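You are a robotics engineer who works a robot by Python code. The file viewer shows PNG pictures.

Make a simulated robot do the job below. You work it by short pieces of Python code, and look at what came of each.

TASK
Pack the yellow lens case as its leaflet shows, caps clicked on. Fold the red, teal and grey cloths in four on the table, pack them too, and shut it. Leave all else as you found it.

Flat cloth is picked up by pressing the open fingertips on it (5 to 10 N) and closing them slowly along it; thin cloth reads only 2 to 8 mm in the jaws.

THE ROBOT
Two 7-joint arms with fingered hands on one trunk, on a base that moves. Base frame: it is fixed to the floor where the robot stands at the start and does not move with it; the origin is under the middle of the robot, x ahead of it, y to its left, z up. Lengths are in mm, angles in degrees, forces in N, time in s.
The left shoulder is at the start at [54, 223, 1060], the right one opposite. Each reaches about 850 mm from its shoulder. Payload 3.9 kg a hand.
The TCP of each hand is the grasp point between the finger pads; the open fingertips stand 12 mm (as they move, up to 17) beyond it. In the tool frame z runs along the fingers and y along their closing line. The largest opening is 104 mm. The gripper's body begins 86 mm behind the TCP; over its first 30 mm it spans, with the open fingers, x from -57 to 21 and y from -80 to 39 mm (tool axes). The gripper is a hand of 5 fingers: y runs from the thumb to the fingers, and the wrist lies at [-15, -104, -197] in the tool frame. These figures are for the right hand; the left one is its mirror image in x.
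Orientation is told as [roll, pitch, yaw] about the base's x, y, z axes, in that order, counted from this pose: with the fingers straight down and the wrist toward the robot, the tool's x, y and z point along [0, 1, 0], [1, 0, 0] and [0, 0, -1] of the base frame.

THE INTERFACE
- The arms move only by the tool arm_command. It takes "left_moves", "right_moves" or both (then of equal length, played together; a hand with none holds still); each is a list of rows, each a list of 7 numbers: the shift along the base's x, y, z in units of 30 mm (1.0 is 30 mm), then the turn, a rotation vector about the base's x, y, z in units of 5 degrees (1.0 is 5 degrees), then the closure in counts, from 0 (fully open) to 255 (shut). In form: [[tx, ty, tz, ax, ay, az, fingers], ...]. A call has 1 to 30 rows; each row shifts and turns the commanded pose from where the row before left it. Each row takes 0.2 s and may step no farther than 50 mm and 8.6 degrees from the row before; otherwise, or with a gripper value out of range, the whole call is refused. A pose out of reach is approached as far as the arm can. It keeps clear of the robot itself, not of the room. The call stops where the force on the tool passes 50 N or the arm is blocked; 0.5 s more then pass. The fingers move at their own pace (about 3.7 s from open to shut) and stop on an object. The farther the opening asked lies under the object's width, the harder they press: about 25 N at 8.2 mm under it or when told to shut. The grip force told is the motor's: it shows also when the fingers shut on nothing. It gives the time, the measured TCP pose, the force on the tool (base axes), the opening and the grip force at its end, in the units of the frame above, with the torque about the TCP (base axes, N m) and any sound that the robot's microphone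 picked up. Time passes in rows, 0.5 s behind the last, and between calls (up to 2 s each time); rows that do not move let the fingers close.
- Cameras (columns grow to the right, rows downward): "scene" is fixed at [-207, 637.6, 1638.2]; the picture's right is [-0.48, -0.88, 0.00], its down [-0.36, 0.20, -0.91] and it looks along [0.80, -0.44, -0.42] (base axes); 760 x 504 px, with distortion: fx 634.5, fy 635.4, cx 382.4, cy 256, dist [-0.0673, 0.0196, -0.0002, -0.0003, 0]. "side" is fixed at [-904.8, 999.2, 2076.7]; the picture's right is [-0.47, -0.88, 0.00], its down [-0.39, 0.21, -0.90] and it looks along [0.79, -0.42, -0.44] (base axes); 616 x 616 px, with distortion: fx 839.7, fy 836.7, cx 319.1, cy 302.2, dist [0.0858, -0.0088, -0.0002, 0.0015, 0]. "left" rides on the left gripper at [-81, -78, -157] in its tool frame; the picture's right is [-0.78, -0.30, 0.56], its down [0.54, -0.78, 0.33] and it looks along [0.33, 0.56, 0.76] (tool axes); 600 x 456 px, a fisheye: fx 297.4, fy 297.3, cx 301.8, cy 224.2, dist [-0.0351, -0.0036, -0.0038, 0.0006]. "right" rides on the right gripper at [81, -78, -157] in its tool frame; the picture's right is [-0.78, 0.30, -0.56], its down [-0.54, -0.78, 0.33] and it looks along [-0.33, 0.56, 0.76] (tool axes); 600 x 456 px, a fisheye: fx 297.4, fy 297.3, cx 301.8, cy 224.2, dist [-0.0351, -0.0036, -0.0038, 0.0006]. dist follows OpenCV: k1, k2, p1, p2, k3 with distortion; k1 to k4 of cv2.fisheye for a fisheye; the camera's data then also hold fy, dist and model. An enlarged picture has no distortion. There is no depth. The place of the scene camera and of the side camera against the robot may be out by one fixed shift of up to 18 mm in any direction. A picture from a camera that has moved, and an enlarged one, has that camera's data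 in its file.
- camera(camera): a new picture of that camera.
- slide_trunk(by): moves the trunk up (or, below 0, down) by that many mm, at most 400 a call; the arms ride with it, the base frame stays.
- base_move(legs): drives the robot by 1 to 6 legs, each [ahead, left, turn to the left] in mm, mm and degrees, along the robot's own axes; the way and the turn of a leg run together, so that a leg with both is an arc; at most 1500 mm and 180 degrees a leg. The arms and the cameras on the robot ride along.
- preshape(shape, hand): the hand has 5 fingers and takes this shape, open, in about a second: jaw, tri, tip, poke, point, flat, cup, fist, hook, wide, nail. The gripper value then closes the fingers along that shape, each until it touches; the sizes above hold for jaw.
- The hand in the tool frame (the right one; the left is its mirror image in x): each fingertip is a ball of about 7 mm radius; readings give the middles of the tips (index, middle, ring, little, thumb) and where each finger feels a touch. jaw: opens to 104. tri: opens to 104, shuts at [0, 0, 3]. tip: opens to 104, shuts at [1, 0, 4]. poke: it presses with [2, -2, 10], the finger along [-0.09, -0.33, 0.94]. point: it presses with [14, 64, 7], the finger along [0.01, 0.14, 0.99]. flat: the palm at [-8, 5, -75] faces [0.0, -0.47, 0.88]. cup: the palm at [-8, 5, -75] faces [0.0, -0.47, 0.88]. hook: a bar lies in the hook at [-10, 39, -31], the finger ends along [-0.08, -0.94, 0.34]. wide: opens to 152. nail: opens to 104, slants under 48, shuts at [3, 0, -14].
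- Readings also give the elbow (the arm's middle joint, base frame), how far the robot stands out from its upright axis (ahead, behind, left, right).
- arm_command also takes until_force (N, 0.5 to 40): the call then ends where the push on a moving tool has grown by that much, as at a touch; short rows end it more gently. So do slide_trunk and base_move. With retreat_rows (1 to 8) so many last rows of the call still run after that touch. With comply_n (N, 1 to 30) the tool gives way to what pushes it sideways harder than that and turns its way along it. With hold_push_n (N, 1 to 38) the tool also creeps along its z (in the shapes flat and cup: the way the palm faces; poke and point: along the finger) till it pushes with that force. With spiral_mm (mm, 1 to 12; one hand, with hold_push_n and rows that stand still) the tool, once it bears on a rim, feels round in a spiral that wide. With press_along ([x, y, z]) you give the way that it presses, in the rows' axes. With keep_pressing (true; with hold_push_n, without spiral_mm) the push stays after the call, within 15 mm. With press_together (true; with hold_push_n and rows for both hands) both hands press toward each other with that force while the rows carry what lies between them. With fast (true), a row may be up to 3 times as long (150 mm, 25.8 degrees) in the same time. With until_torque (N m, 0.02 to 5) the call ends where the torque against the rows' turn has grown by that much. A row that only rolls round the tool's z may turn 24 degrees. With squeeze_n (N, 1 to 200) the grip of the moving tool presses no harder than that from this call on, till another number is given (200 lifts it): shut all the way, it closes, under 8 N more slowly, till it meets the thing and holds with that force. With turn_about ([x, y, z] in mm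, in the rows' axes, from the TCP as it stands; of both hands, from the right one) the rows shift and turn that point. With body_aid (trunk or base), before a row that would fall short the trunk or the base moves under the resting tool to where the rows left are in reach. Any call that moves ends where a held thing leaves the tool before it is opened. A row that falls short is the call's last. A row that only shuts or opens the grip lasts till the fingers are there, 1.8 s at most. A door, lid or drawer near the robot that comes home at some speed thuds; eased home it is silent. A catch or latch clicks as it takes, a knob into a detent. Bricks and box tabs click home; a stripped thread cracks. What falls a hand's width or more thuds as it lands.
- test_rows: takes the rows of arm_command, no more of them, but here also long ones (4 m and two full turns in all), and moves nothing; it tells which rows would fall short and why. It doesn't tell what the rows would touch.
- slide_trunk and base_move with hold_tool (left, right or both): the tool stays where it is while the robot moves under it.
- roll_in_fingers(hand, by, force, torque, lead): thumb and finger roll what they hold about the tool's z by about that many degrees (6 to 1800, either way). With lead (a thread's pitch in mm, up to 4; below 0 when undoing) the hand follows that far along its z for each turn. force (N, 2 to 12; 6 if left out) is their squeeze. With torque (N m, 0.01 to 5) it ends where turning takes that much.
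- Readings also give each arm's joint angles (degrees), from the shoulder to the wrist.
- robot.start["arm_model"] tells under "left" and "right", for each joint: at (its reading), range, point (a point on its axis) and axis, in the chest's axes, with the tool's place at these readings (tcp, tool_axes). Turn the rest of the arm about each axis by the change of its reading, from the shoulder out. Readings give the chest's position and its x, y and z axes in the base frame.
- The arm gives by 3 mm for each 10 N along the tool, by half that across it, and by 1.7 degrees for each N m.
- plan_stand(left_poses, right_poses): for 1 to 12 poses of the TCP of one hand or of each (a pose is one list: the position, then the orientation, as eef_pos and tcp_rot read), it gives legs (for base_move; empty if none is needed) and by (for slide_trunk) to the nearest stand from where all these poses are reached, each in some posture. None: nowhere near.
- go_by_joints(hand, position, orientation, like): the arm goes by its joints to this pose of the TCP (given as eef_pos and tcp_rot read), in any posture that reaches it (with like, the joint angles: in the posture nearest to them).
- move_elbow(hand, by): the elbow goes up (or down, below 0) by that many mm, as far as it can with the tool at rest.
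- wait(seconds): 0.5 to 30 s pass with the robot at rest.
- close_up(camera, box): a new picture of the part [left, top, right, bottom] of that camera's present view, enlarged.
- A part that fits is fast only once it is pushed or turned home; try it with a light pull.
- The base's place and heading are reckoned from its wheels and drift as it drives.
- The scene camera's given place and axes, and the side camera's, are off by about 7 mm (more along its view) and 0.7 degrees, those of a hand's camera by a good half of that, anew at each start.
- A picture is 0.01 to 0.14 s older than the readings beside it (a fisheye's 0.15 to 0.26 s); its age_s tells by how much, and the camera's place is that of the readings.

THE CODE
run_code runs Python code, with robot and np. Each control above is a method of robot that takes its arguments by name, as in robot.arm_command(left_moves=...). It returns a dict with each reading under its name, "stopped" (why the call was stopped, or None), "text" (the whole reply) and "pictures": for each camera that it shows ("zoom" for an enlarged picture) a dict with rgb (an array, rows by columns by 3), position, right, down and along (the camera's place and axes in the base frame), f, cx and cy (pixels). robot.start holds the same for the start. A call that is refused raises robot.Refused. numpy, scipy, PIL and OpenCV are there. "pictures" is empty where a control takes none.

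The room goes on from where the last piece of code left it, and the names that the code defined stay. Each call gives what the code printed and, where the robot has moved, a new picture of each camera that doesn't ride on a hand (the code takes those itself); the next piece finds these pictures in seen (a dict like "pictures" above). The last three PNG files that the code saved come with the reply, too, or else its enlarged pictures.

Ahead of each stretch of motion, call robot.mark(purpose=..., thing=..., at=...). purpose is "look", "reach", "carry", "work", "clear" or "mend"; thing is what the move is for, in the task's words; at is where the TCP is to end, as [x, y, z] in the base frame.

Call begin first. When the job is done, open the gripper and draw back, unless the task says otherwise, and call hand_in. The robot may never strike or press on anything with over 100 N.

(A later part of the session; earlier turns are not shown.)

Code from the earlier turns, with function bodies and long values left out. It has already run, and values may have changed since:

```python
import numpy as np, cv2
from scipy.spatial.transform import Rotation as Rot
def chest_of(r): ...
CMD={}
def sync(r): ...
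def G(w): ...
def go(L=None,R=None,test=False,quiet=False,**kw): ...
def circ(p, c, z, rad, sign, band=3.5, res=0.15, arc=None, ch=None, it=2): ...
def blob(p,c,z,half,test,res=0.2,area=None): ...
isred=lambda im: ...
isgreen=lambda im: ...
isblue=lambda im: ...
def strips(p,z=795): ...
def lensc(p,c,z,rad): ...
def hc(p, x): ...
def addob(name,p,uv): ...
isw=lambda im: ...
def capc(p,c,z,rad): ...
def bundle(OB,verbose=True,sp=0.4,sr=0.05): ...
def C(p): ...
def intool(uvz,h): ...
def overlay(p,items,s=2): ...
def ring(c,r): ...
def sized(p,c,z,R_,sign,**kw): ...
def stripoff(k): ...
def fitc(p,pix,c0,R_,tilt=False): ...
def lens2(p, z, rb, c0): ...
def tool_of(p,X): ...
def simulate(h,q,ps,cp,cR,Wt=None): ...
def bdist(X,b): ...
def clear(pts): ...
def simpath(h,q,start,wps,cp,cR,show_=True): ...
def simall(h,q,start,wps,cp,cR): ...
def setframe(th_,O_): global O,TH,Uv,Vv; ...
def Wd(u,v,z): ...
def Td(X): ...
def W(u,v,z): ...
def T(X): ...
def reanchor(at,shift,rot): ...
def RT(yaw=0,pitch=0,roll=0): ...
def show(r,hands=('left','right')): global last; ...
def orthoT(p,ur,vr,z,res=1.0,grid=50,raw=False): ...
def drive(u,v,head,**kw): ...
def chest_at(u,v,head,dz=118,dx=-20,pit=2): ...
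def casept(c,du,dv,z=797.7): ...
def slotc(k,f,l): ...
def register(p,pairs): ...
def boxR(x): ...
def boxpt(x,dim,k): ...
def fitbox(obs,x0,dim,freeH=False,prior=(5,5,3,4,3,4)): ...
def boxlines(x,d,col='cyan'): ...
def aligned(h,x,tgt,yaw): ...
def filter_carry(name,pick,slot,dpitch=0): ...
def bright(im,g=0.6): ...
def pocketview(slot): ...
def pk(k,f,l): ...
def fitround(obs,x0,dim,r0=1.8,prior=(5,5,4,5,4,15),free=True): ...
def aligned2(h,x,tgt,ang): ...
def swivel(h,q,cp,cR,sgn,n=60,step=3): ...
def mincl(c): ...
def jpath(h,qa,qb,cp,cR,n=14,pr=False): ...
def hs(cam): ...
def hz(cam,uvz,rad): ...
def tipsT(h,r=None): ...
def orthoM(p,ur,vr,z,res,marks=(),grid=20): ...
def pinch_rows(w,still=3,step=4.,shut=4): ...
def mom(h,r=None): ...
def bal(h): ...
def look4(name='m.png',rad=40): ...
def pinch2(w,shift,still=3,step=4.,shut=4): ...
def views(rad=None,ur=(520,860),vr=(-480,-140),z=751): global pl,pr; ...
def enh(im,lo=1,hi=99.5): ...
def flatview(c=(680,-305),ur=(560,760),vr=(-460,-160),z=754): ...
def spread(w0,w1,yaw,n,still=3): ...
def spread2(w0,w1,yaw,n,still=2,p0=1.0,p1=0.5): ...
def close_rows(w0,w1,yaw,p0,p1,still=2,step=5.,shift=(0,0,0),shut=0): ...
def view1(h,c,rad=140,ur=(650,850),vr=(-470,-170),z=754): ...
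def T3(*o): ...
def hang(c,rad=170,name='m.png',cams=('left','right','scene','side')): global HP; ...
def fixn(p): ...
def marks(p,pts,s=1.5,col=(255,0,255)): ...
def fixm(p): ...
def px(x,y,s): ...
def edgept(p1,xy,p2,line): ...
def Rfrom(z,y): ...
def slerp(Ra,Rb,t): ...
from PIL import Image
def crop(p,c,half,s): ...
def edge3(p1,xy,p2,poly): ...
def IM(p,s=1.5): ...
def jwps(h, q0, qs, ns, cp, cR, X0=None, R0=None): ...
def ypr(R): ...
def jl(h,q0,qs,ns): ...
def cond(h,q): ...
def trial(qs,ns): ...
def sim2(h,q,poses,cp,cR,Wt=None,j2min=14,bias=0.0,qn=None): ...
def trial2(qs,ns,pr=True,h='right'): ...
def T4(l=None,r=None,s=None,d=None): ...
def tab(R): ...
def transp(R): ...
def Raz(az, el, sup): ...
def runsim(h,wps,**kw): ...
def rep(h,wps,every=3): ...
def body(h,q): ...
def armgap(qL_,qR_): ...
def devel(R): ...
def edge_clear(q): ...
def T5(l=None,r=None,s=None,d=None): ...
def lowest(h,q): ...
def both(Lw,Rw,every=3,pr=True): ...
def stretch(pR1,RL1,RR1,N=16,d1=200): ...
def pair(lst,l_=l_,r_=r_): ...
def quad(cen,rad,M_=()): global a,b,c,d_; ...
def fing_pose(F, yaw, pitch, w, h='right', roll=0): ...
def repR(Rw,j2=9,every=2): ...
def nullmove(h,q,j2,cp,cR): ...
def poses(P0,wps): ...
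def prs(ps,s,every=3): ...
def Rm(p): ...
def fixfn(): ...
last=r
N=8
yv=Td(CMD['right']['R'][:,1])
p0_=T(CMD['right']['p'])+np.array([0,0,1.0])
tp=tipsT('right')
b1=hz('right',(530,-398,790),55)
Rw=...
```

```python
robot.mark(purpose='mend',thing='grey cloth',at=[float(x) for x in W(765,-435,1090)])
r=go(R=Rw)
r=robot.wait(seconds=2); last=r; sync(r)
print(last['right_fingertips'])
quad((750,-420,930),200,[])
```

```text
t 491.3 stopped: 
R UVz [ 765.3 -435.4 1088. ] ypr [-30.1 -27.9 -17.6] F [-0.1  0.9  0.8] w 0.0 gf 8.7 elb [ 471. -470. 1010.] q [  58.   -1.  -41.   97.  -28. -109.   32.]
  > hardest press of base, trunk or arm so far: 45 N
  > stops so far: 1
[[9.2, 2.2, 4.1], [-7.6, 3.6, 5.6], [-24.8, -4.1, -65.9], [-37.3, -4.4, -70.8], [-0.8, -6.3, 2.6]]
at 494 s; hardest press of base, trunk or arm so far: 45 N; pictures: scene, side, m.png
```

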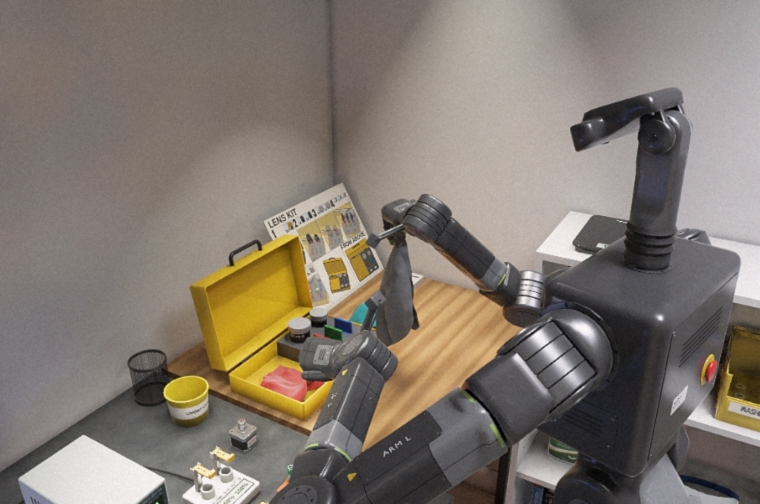

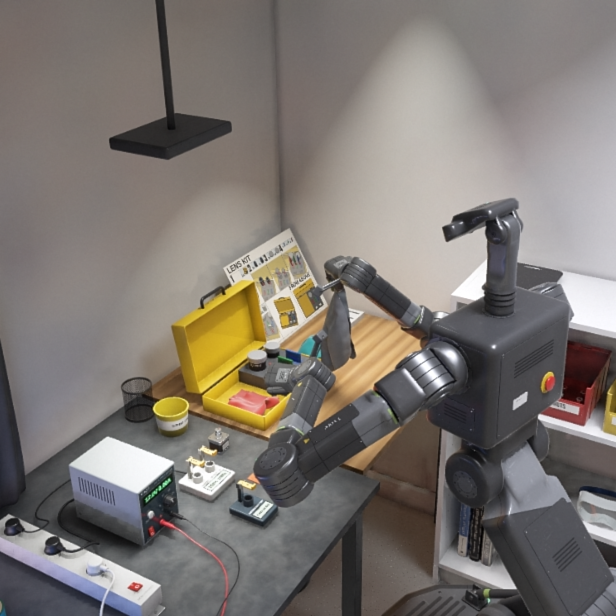

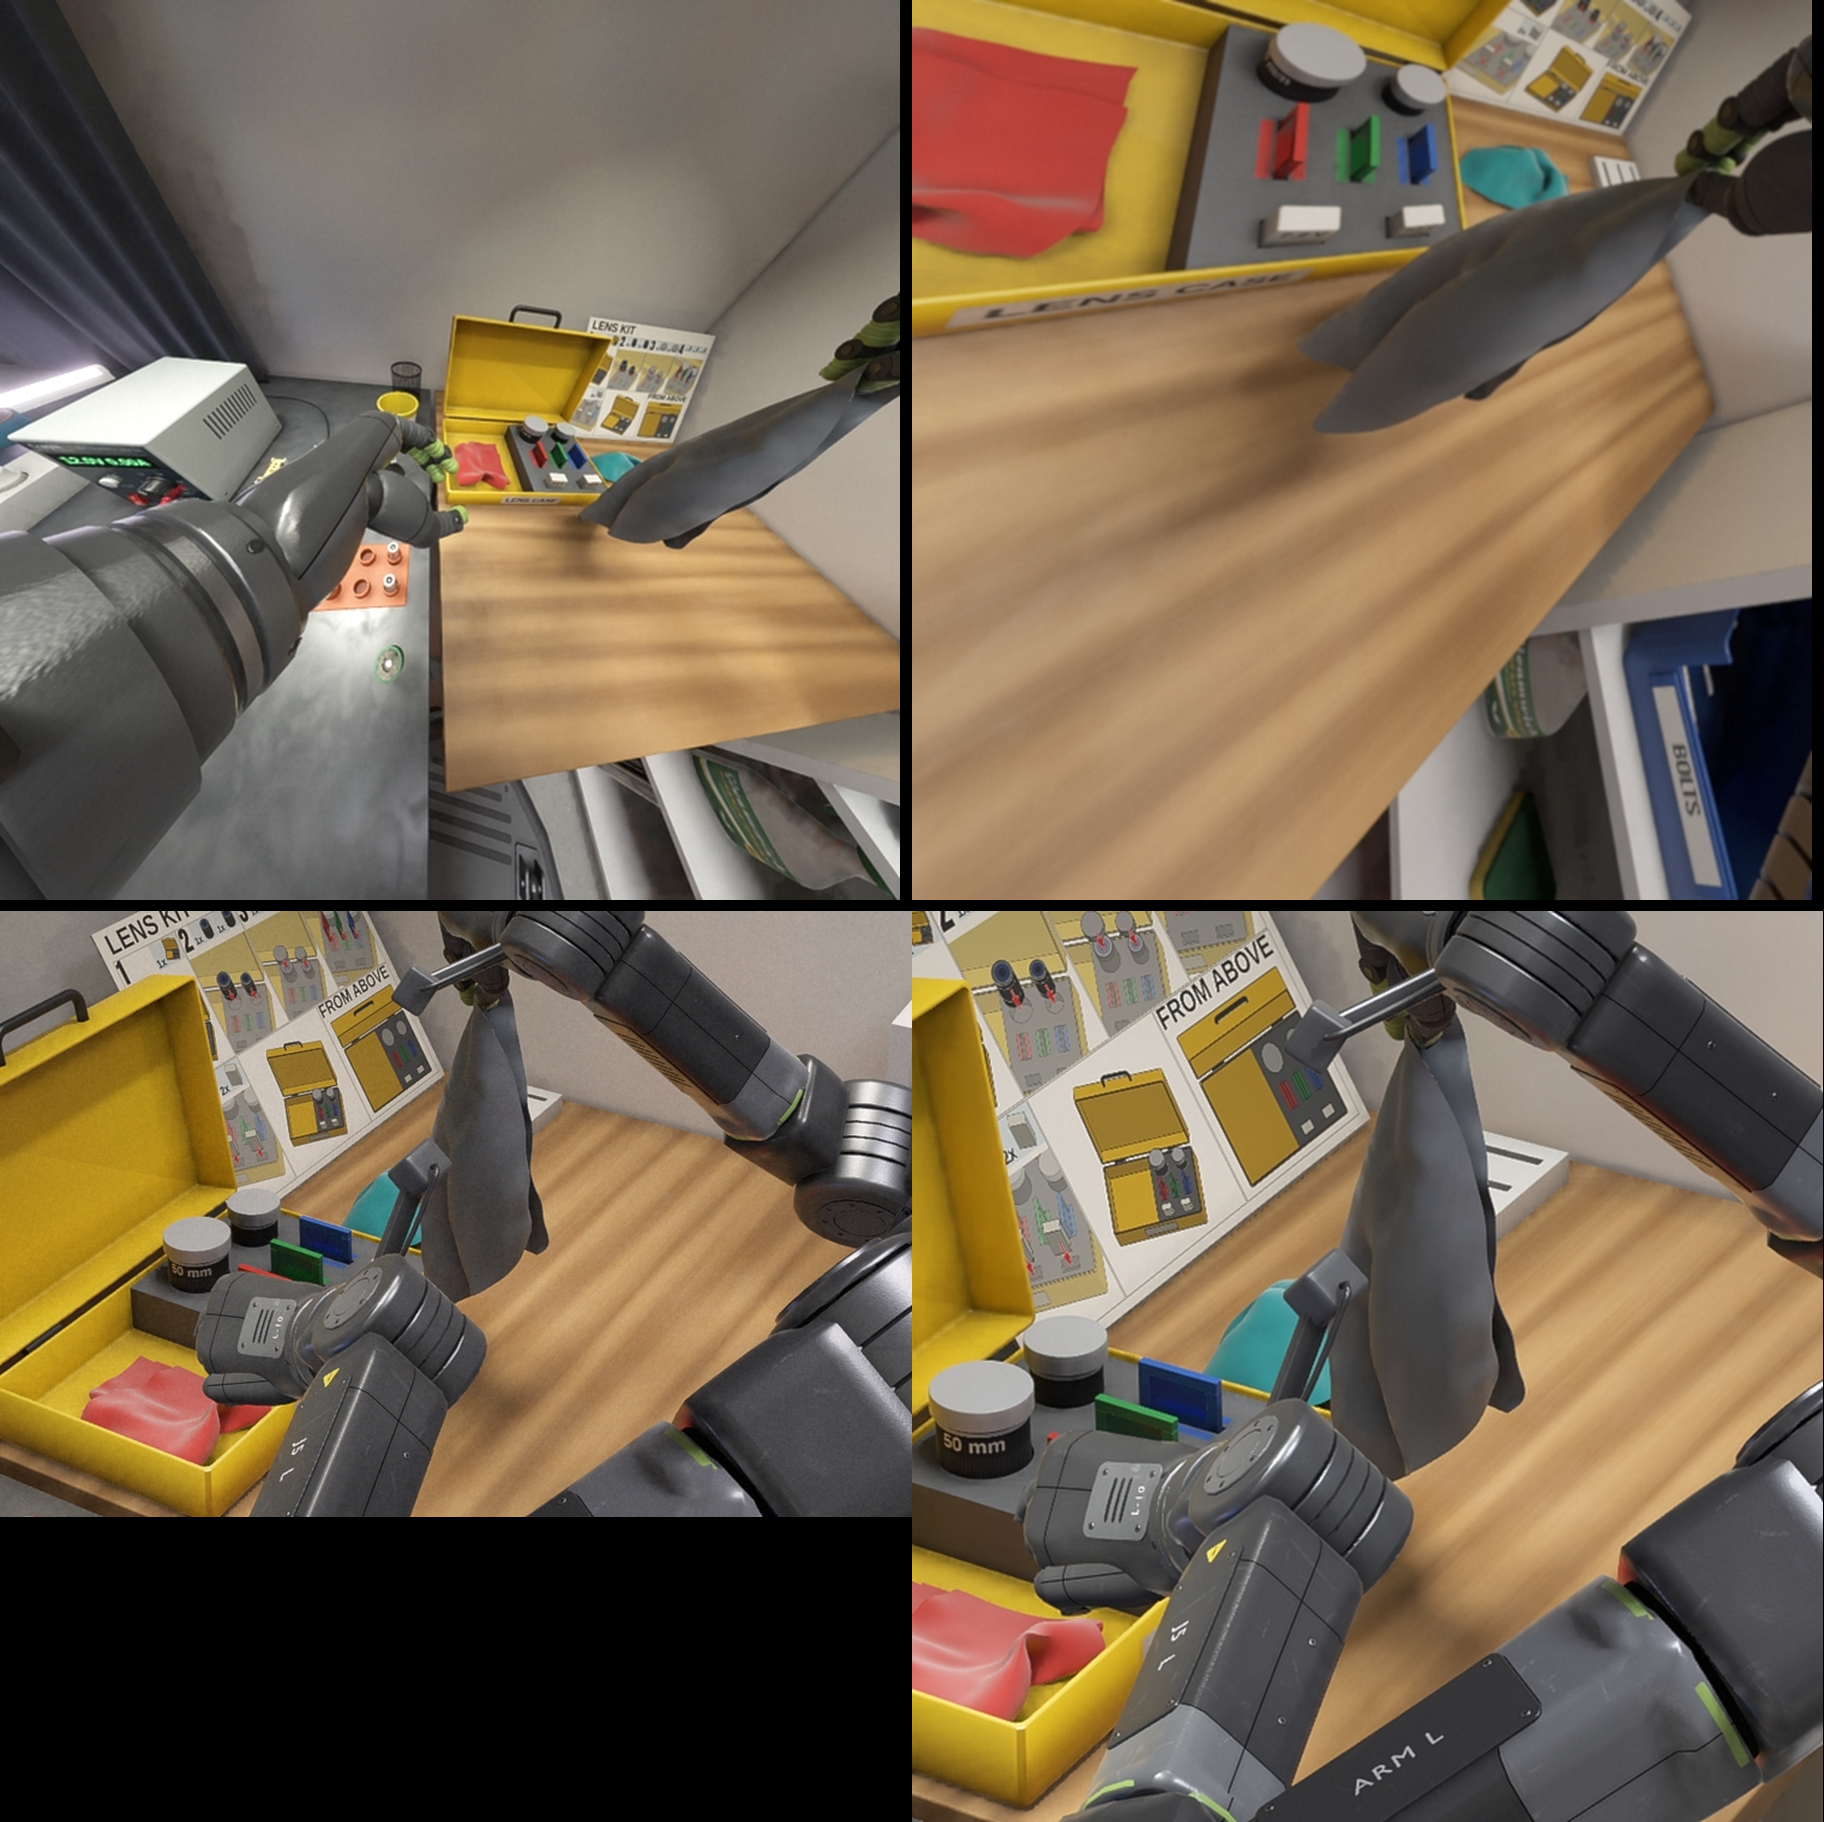

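```python
quad((750,-425,880),115,[])
def gam(im,g=0.6):
    x=np.asarray(im).astype(float)/255; return Image.fromarray((np.clip(x*1.25,0,1)**g*255).astype(np.uint8))
gam(Image.open('m.png'),0.75).save('m.png')
```

```text
at 494 s; hardest press of base, trunk or arm so far: 45 N; pictures: m.png
```

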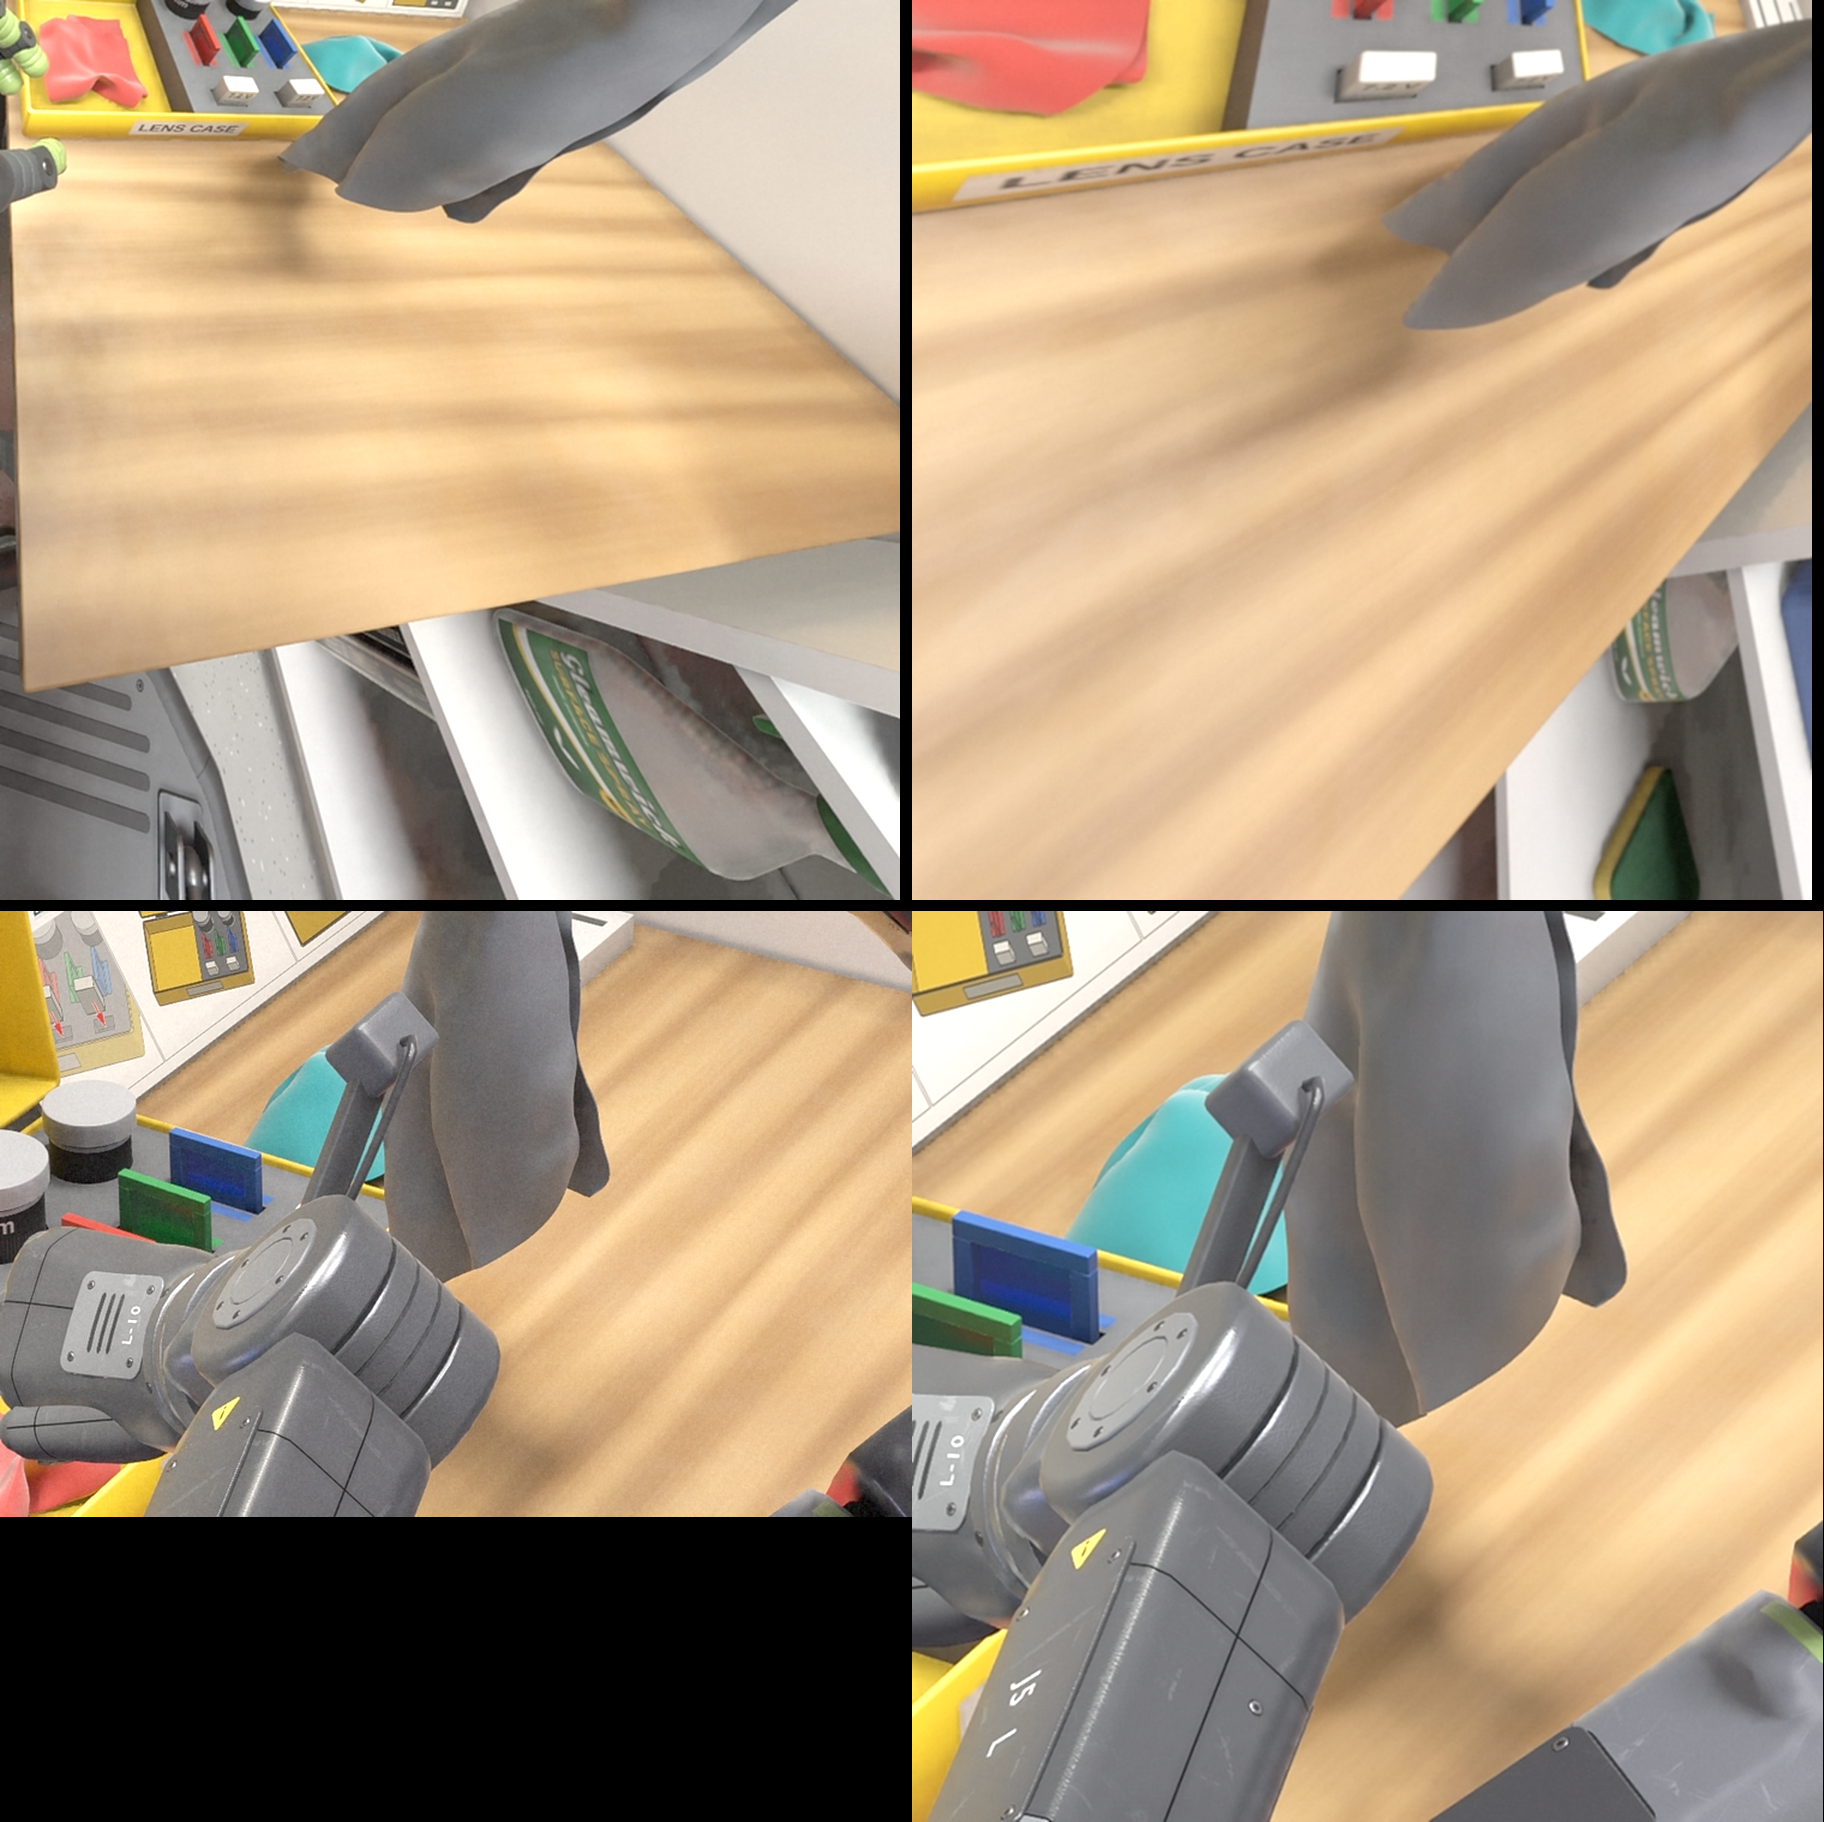

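```python
print('D',T5(l=(280,158),r=(1382,222)))
print('K',T5(l=(338,192),r=(1403,324),s=(471,1268),d=(1422,1413)))
print('Rlobe',T5(l=(472,222),r=(1608,288),s=(592,1197),d=(1597,1306)))
print('Rlobe2',T5(l=(443,208),r=(1588,284)))
quad((760,-432,1020),90,[])
gam(Image.open('m.png'),0.7).save('m.png')
```

```text
D (array([ 779.6, -379. ,  828.8]), [0.0, 0.0])
K (array([ 733. , -371.5,  871.6]), [1.2, 1.9, 0.6, 0.7])
Rlobe (array([ 713.1, -447.4,  877.5]), [4.4, 4.6, 4.0, 5.1])
Rlobe2 (array([ 718.8, -439.7,  878.6]), [2.6, 2.6])
at 494 s; hardest press of base, trunk or arm so far: 45 N; pictures: m.png
```

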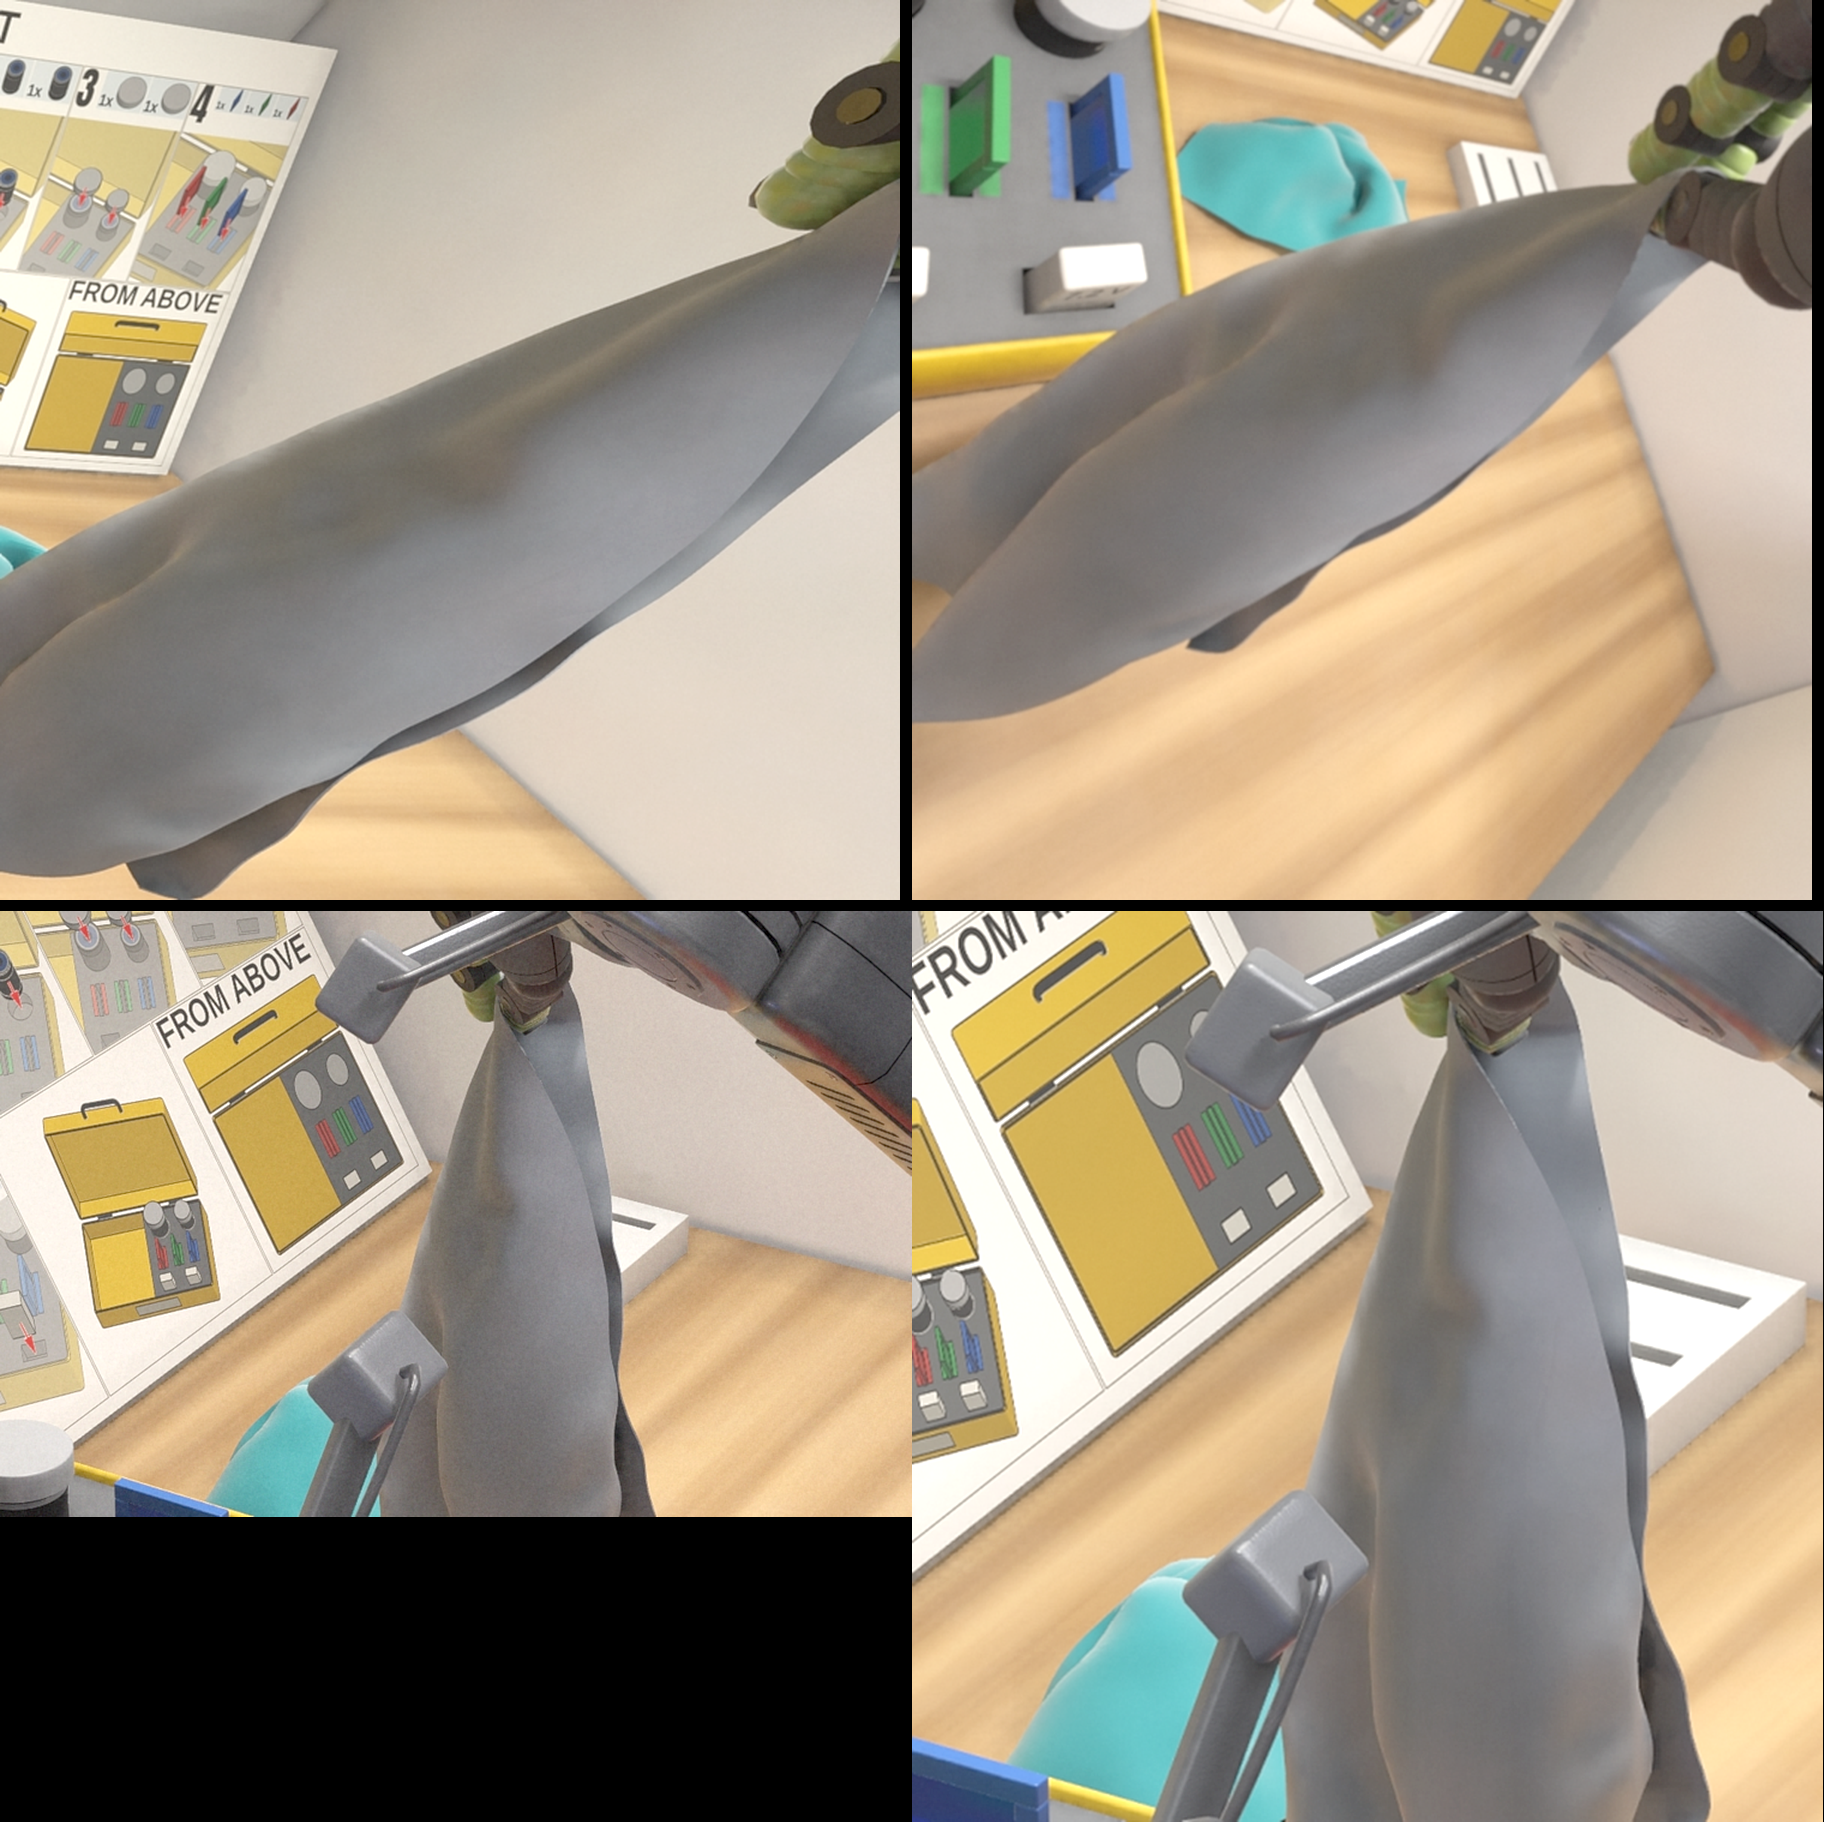

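```python
RH=RT(-30,-28,-18); RU=RT(-30,-37,-18); RD_=RT(-30,-20,-18)
Rw=[dict(p=(765,-440,1150),R=RU,n=1),dict(p=(760,-420,1030),R=RD_,n=1),dict(p=(765,-450,1150),R=RU,n=1),dict(p=(760,-420,1030),R=RD_,n=1),dict(p=(765,-445,1140),R=RU,n=1),dict(p=(765,-435,1090),R=RH,n=1)]
def rawrows(h,wps):
    p=CMD[h]['p'].copy(); R_=CMD[h]['R'].copy(); rows=[]; g=CMD[h].get('g',255)
    for w in wps:
        p2=W(*w['p']); R2_=w.get('R',R_); g=w.get('g',g)
        rows.append([float(x) for x in np.r_[(p2-p)/30,np.degrees(Rot.from_matrix(R2_@R_.T).as_rotvec())/5,g]]); p=p2;R_=R2_
    return rows,p,R_
print(CMD['right'].keys())
rows,pe,Re=rawrows('right',Rw); print(np.round(rows,2))
cp,cR=chest_of(last)
for y in sim2('right',last['right_joint angles'],[(W(*w['p']),w['R']) for w in Rw],cp,cR,j2min=-3): print(y[0].round(),y[1].round(),round(y[2],3),edge_clear(y[0]))
```

```text
dict_keys(['p', 'R', 'g'])
[[  0.1  -0.1   2.1  -0.   -1.8  -0.  255. ]
 [ -0.5   0.5  -4.   -0.1   3.4  -0.  255. ]
 [  0.7  -0.8   4.    0.1  -3.4   0.  255. ]
 [ -0.7   0.8  -4.   -0.1   3.4  -0.  255. ]
 [  0.6  -0.6   3.7   0.1  -3.4   0.  255. ]
 [ -0.2   0.3  -1.7  -0.1   1.8  -0.  255. ]]
[  63.   -0.  -43.   99.  -31. -108.   32.] [ 483. -476. 1033.] 0.0 99
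[  54.   -3.  -41.   93.  -26. -110.   34.] [ 460. -456.  990.] 0.0 119
[  63.    1.  -42.  100.  -30. -108.   31.] [ 481. -484. 1032.] 0.0 91
[  54.   -3.  -41.   93.  -26. -110.   34.] [ 460. -456.  990.] 0.0 119
[  61.    1.  -43.  100.  -31. -108.   33.] [ 478. -482. 1027.] 0.0 93
[  58.   -1.  -42.   96.  -28. -109.   33.] [ 472. -469. 1012.] 0.0 106
at 494 s; hardest press of base, trunk or arm so far: 45 N; pictures: none, as the robot has not moved
```

```python
robot.mark(purpose='mend',thing='grey cloth',at=[float(x) for x in W(765,-435,1090)])
r=robot.arm_command(right_moves=rows,fast=True); last=r; sync(r); show(r,('right',))
r=robot.wait(seconds=2.5); last=r; sync(r)
quad((750,-420,920),170,[])
gam(Image.open('m.png'),0.8).save('m.png')
```

```text
t 495.5 stopped: 
R UVz [ 764.6 -434.8 1089.9] ypr [-30.  -27.9 -18.3] F [0.2 0.1 1. ] w 0.0 gf 8.5 elb [ 475. -480. 1019.] q [  60.    0.  -44.   97.  -25. -111.   35.]
  > hardest press of base, trunk or arm so far: 45 N
  > stops so far: 1
at 502 s; hardest press of base, trunk or arm so far: 45 N; pictures: scene, side, m.png
```

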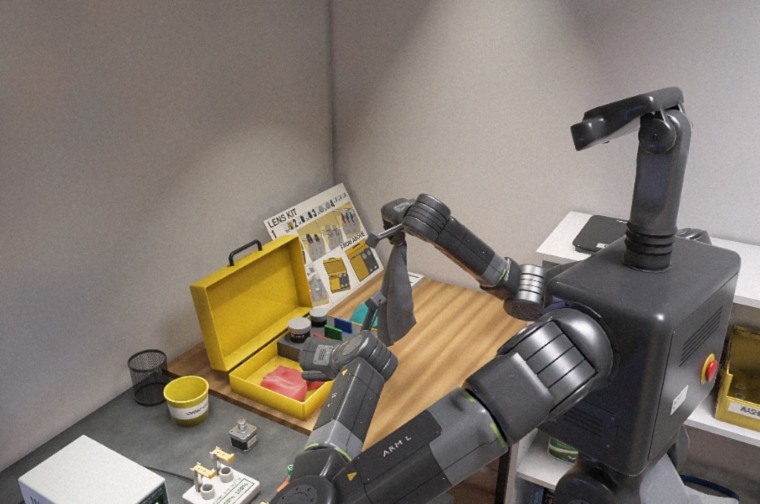

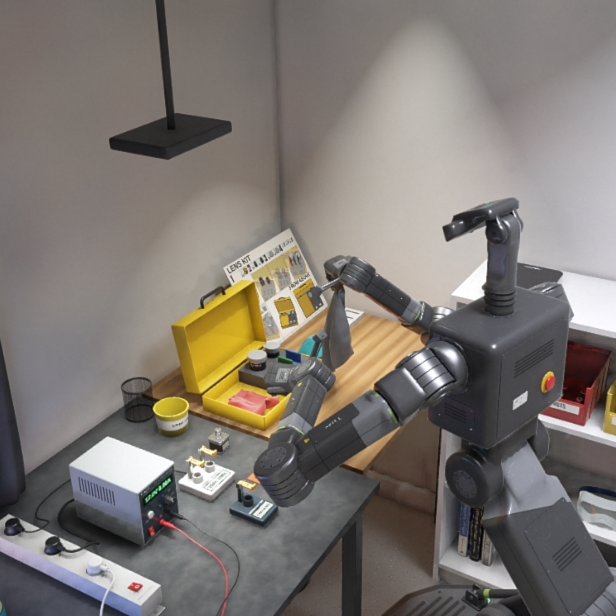

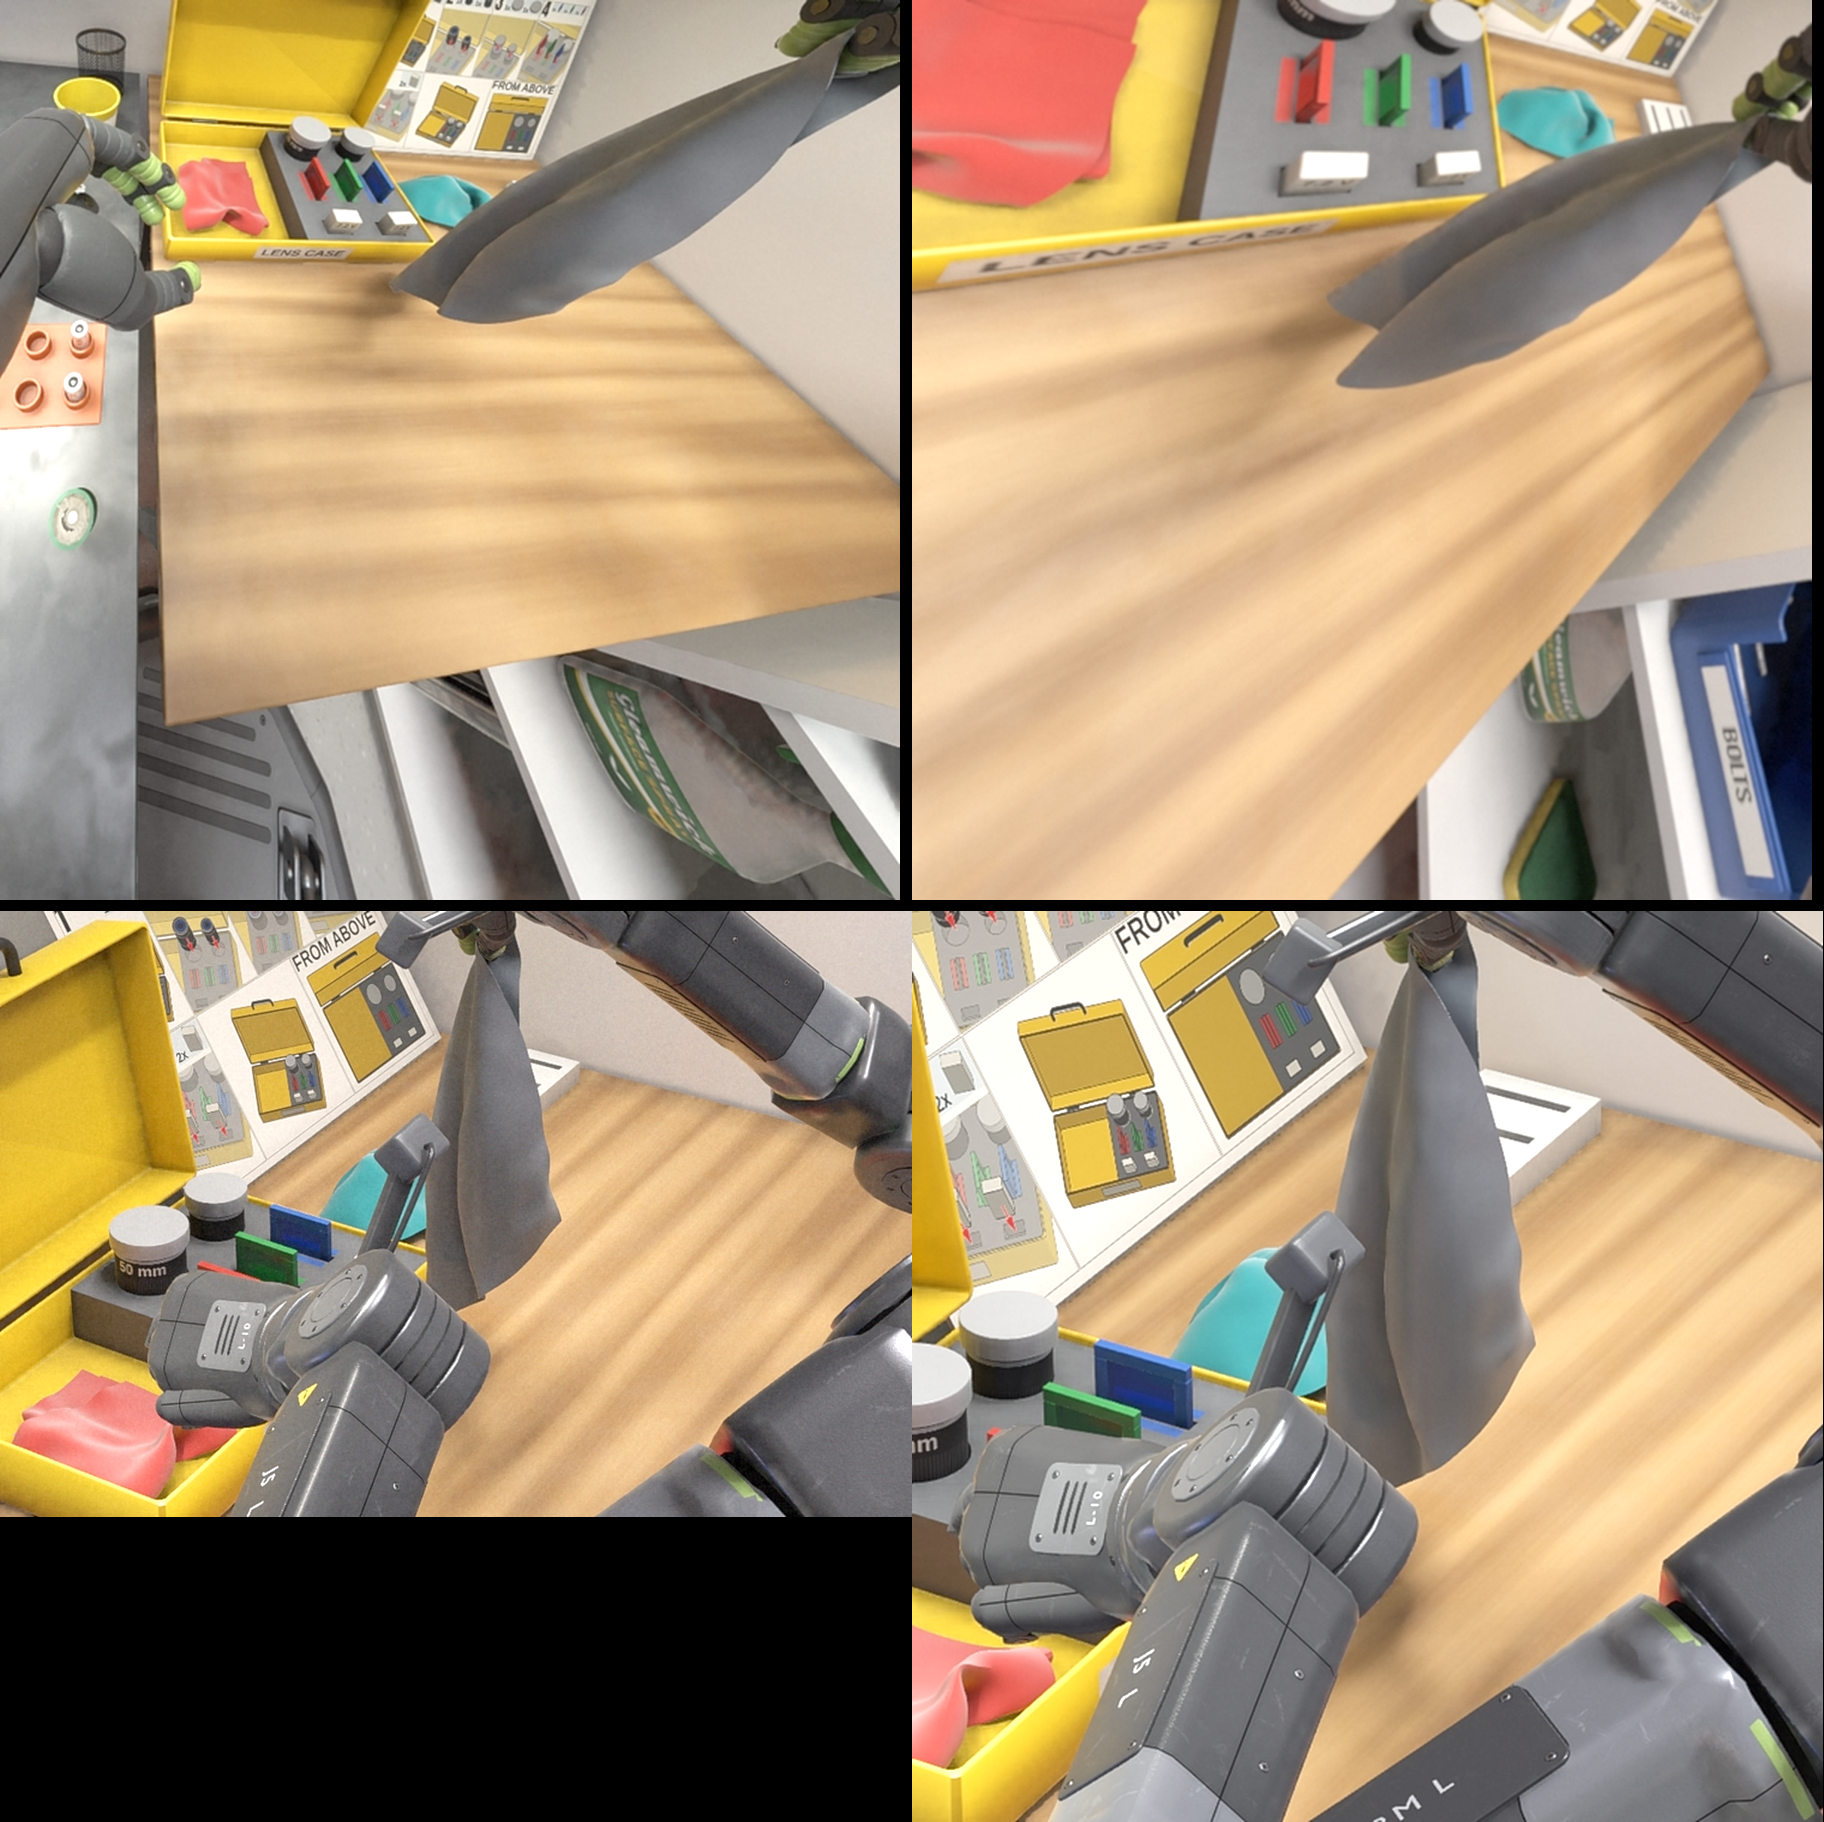

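```python
print('C1',T5(l=(597,293),r=(1583,318),s=(561,1220),d=(1535,1343)))
print('K',T5(l=(438,312),r=(1336,381)))
print('D',T5(l=(392,287),r=(1327,297)))
quad((725,-425,890),70,[])
gam(Image.open('m.png'),0.8).save('m.png')
```

```text
C1 (array([ 722.9, -472.8,  898.8]), [17.2, 9.0, 14.9, 10.0])
K (array([ 732.1, -372.2,  874.6]), [4.3, 4.3])
D (array([ 775.8, -384.4,  828.9]), [6.3, 6.3])
at 502 s; hardest press of base, trunk or arm so far: 45 N; pictures: m.png
```

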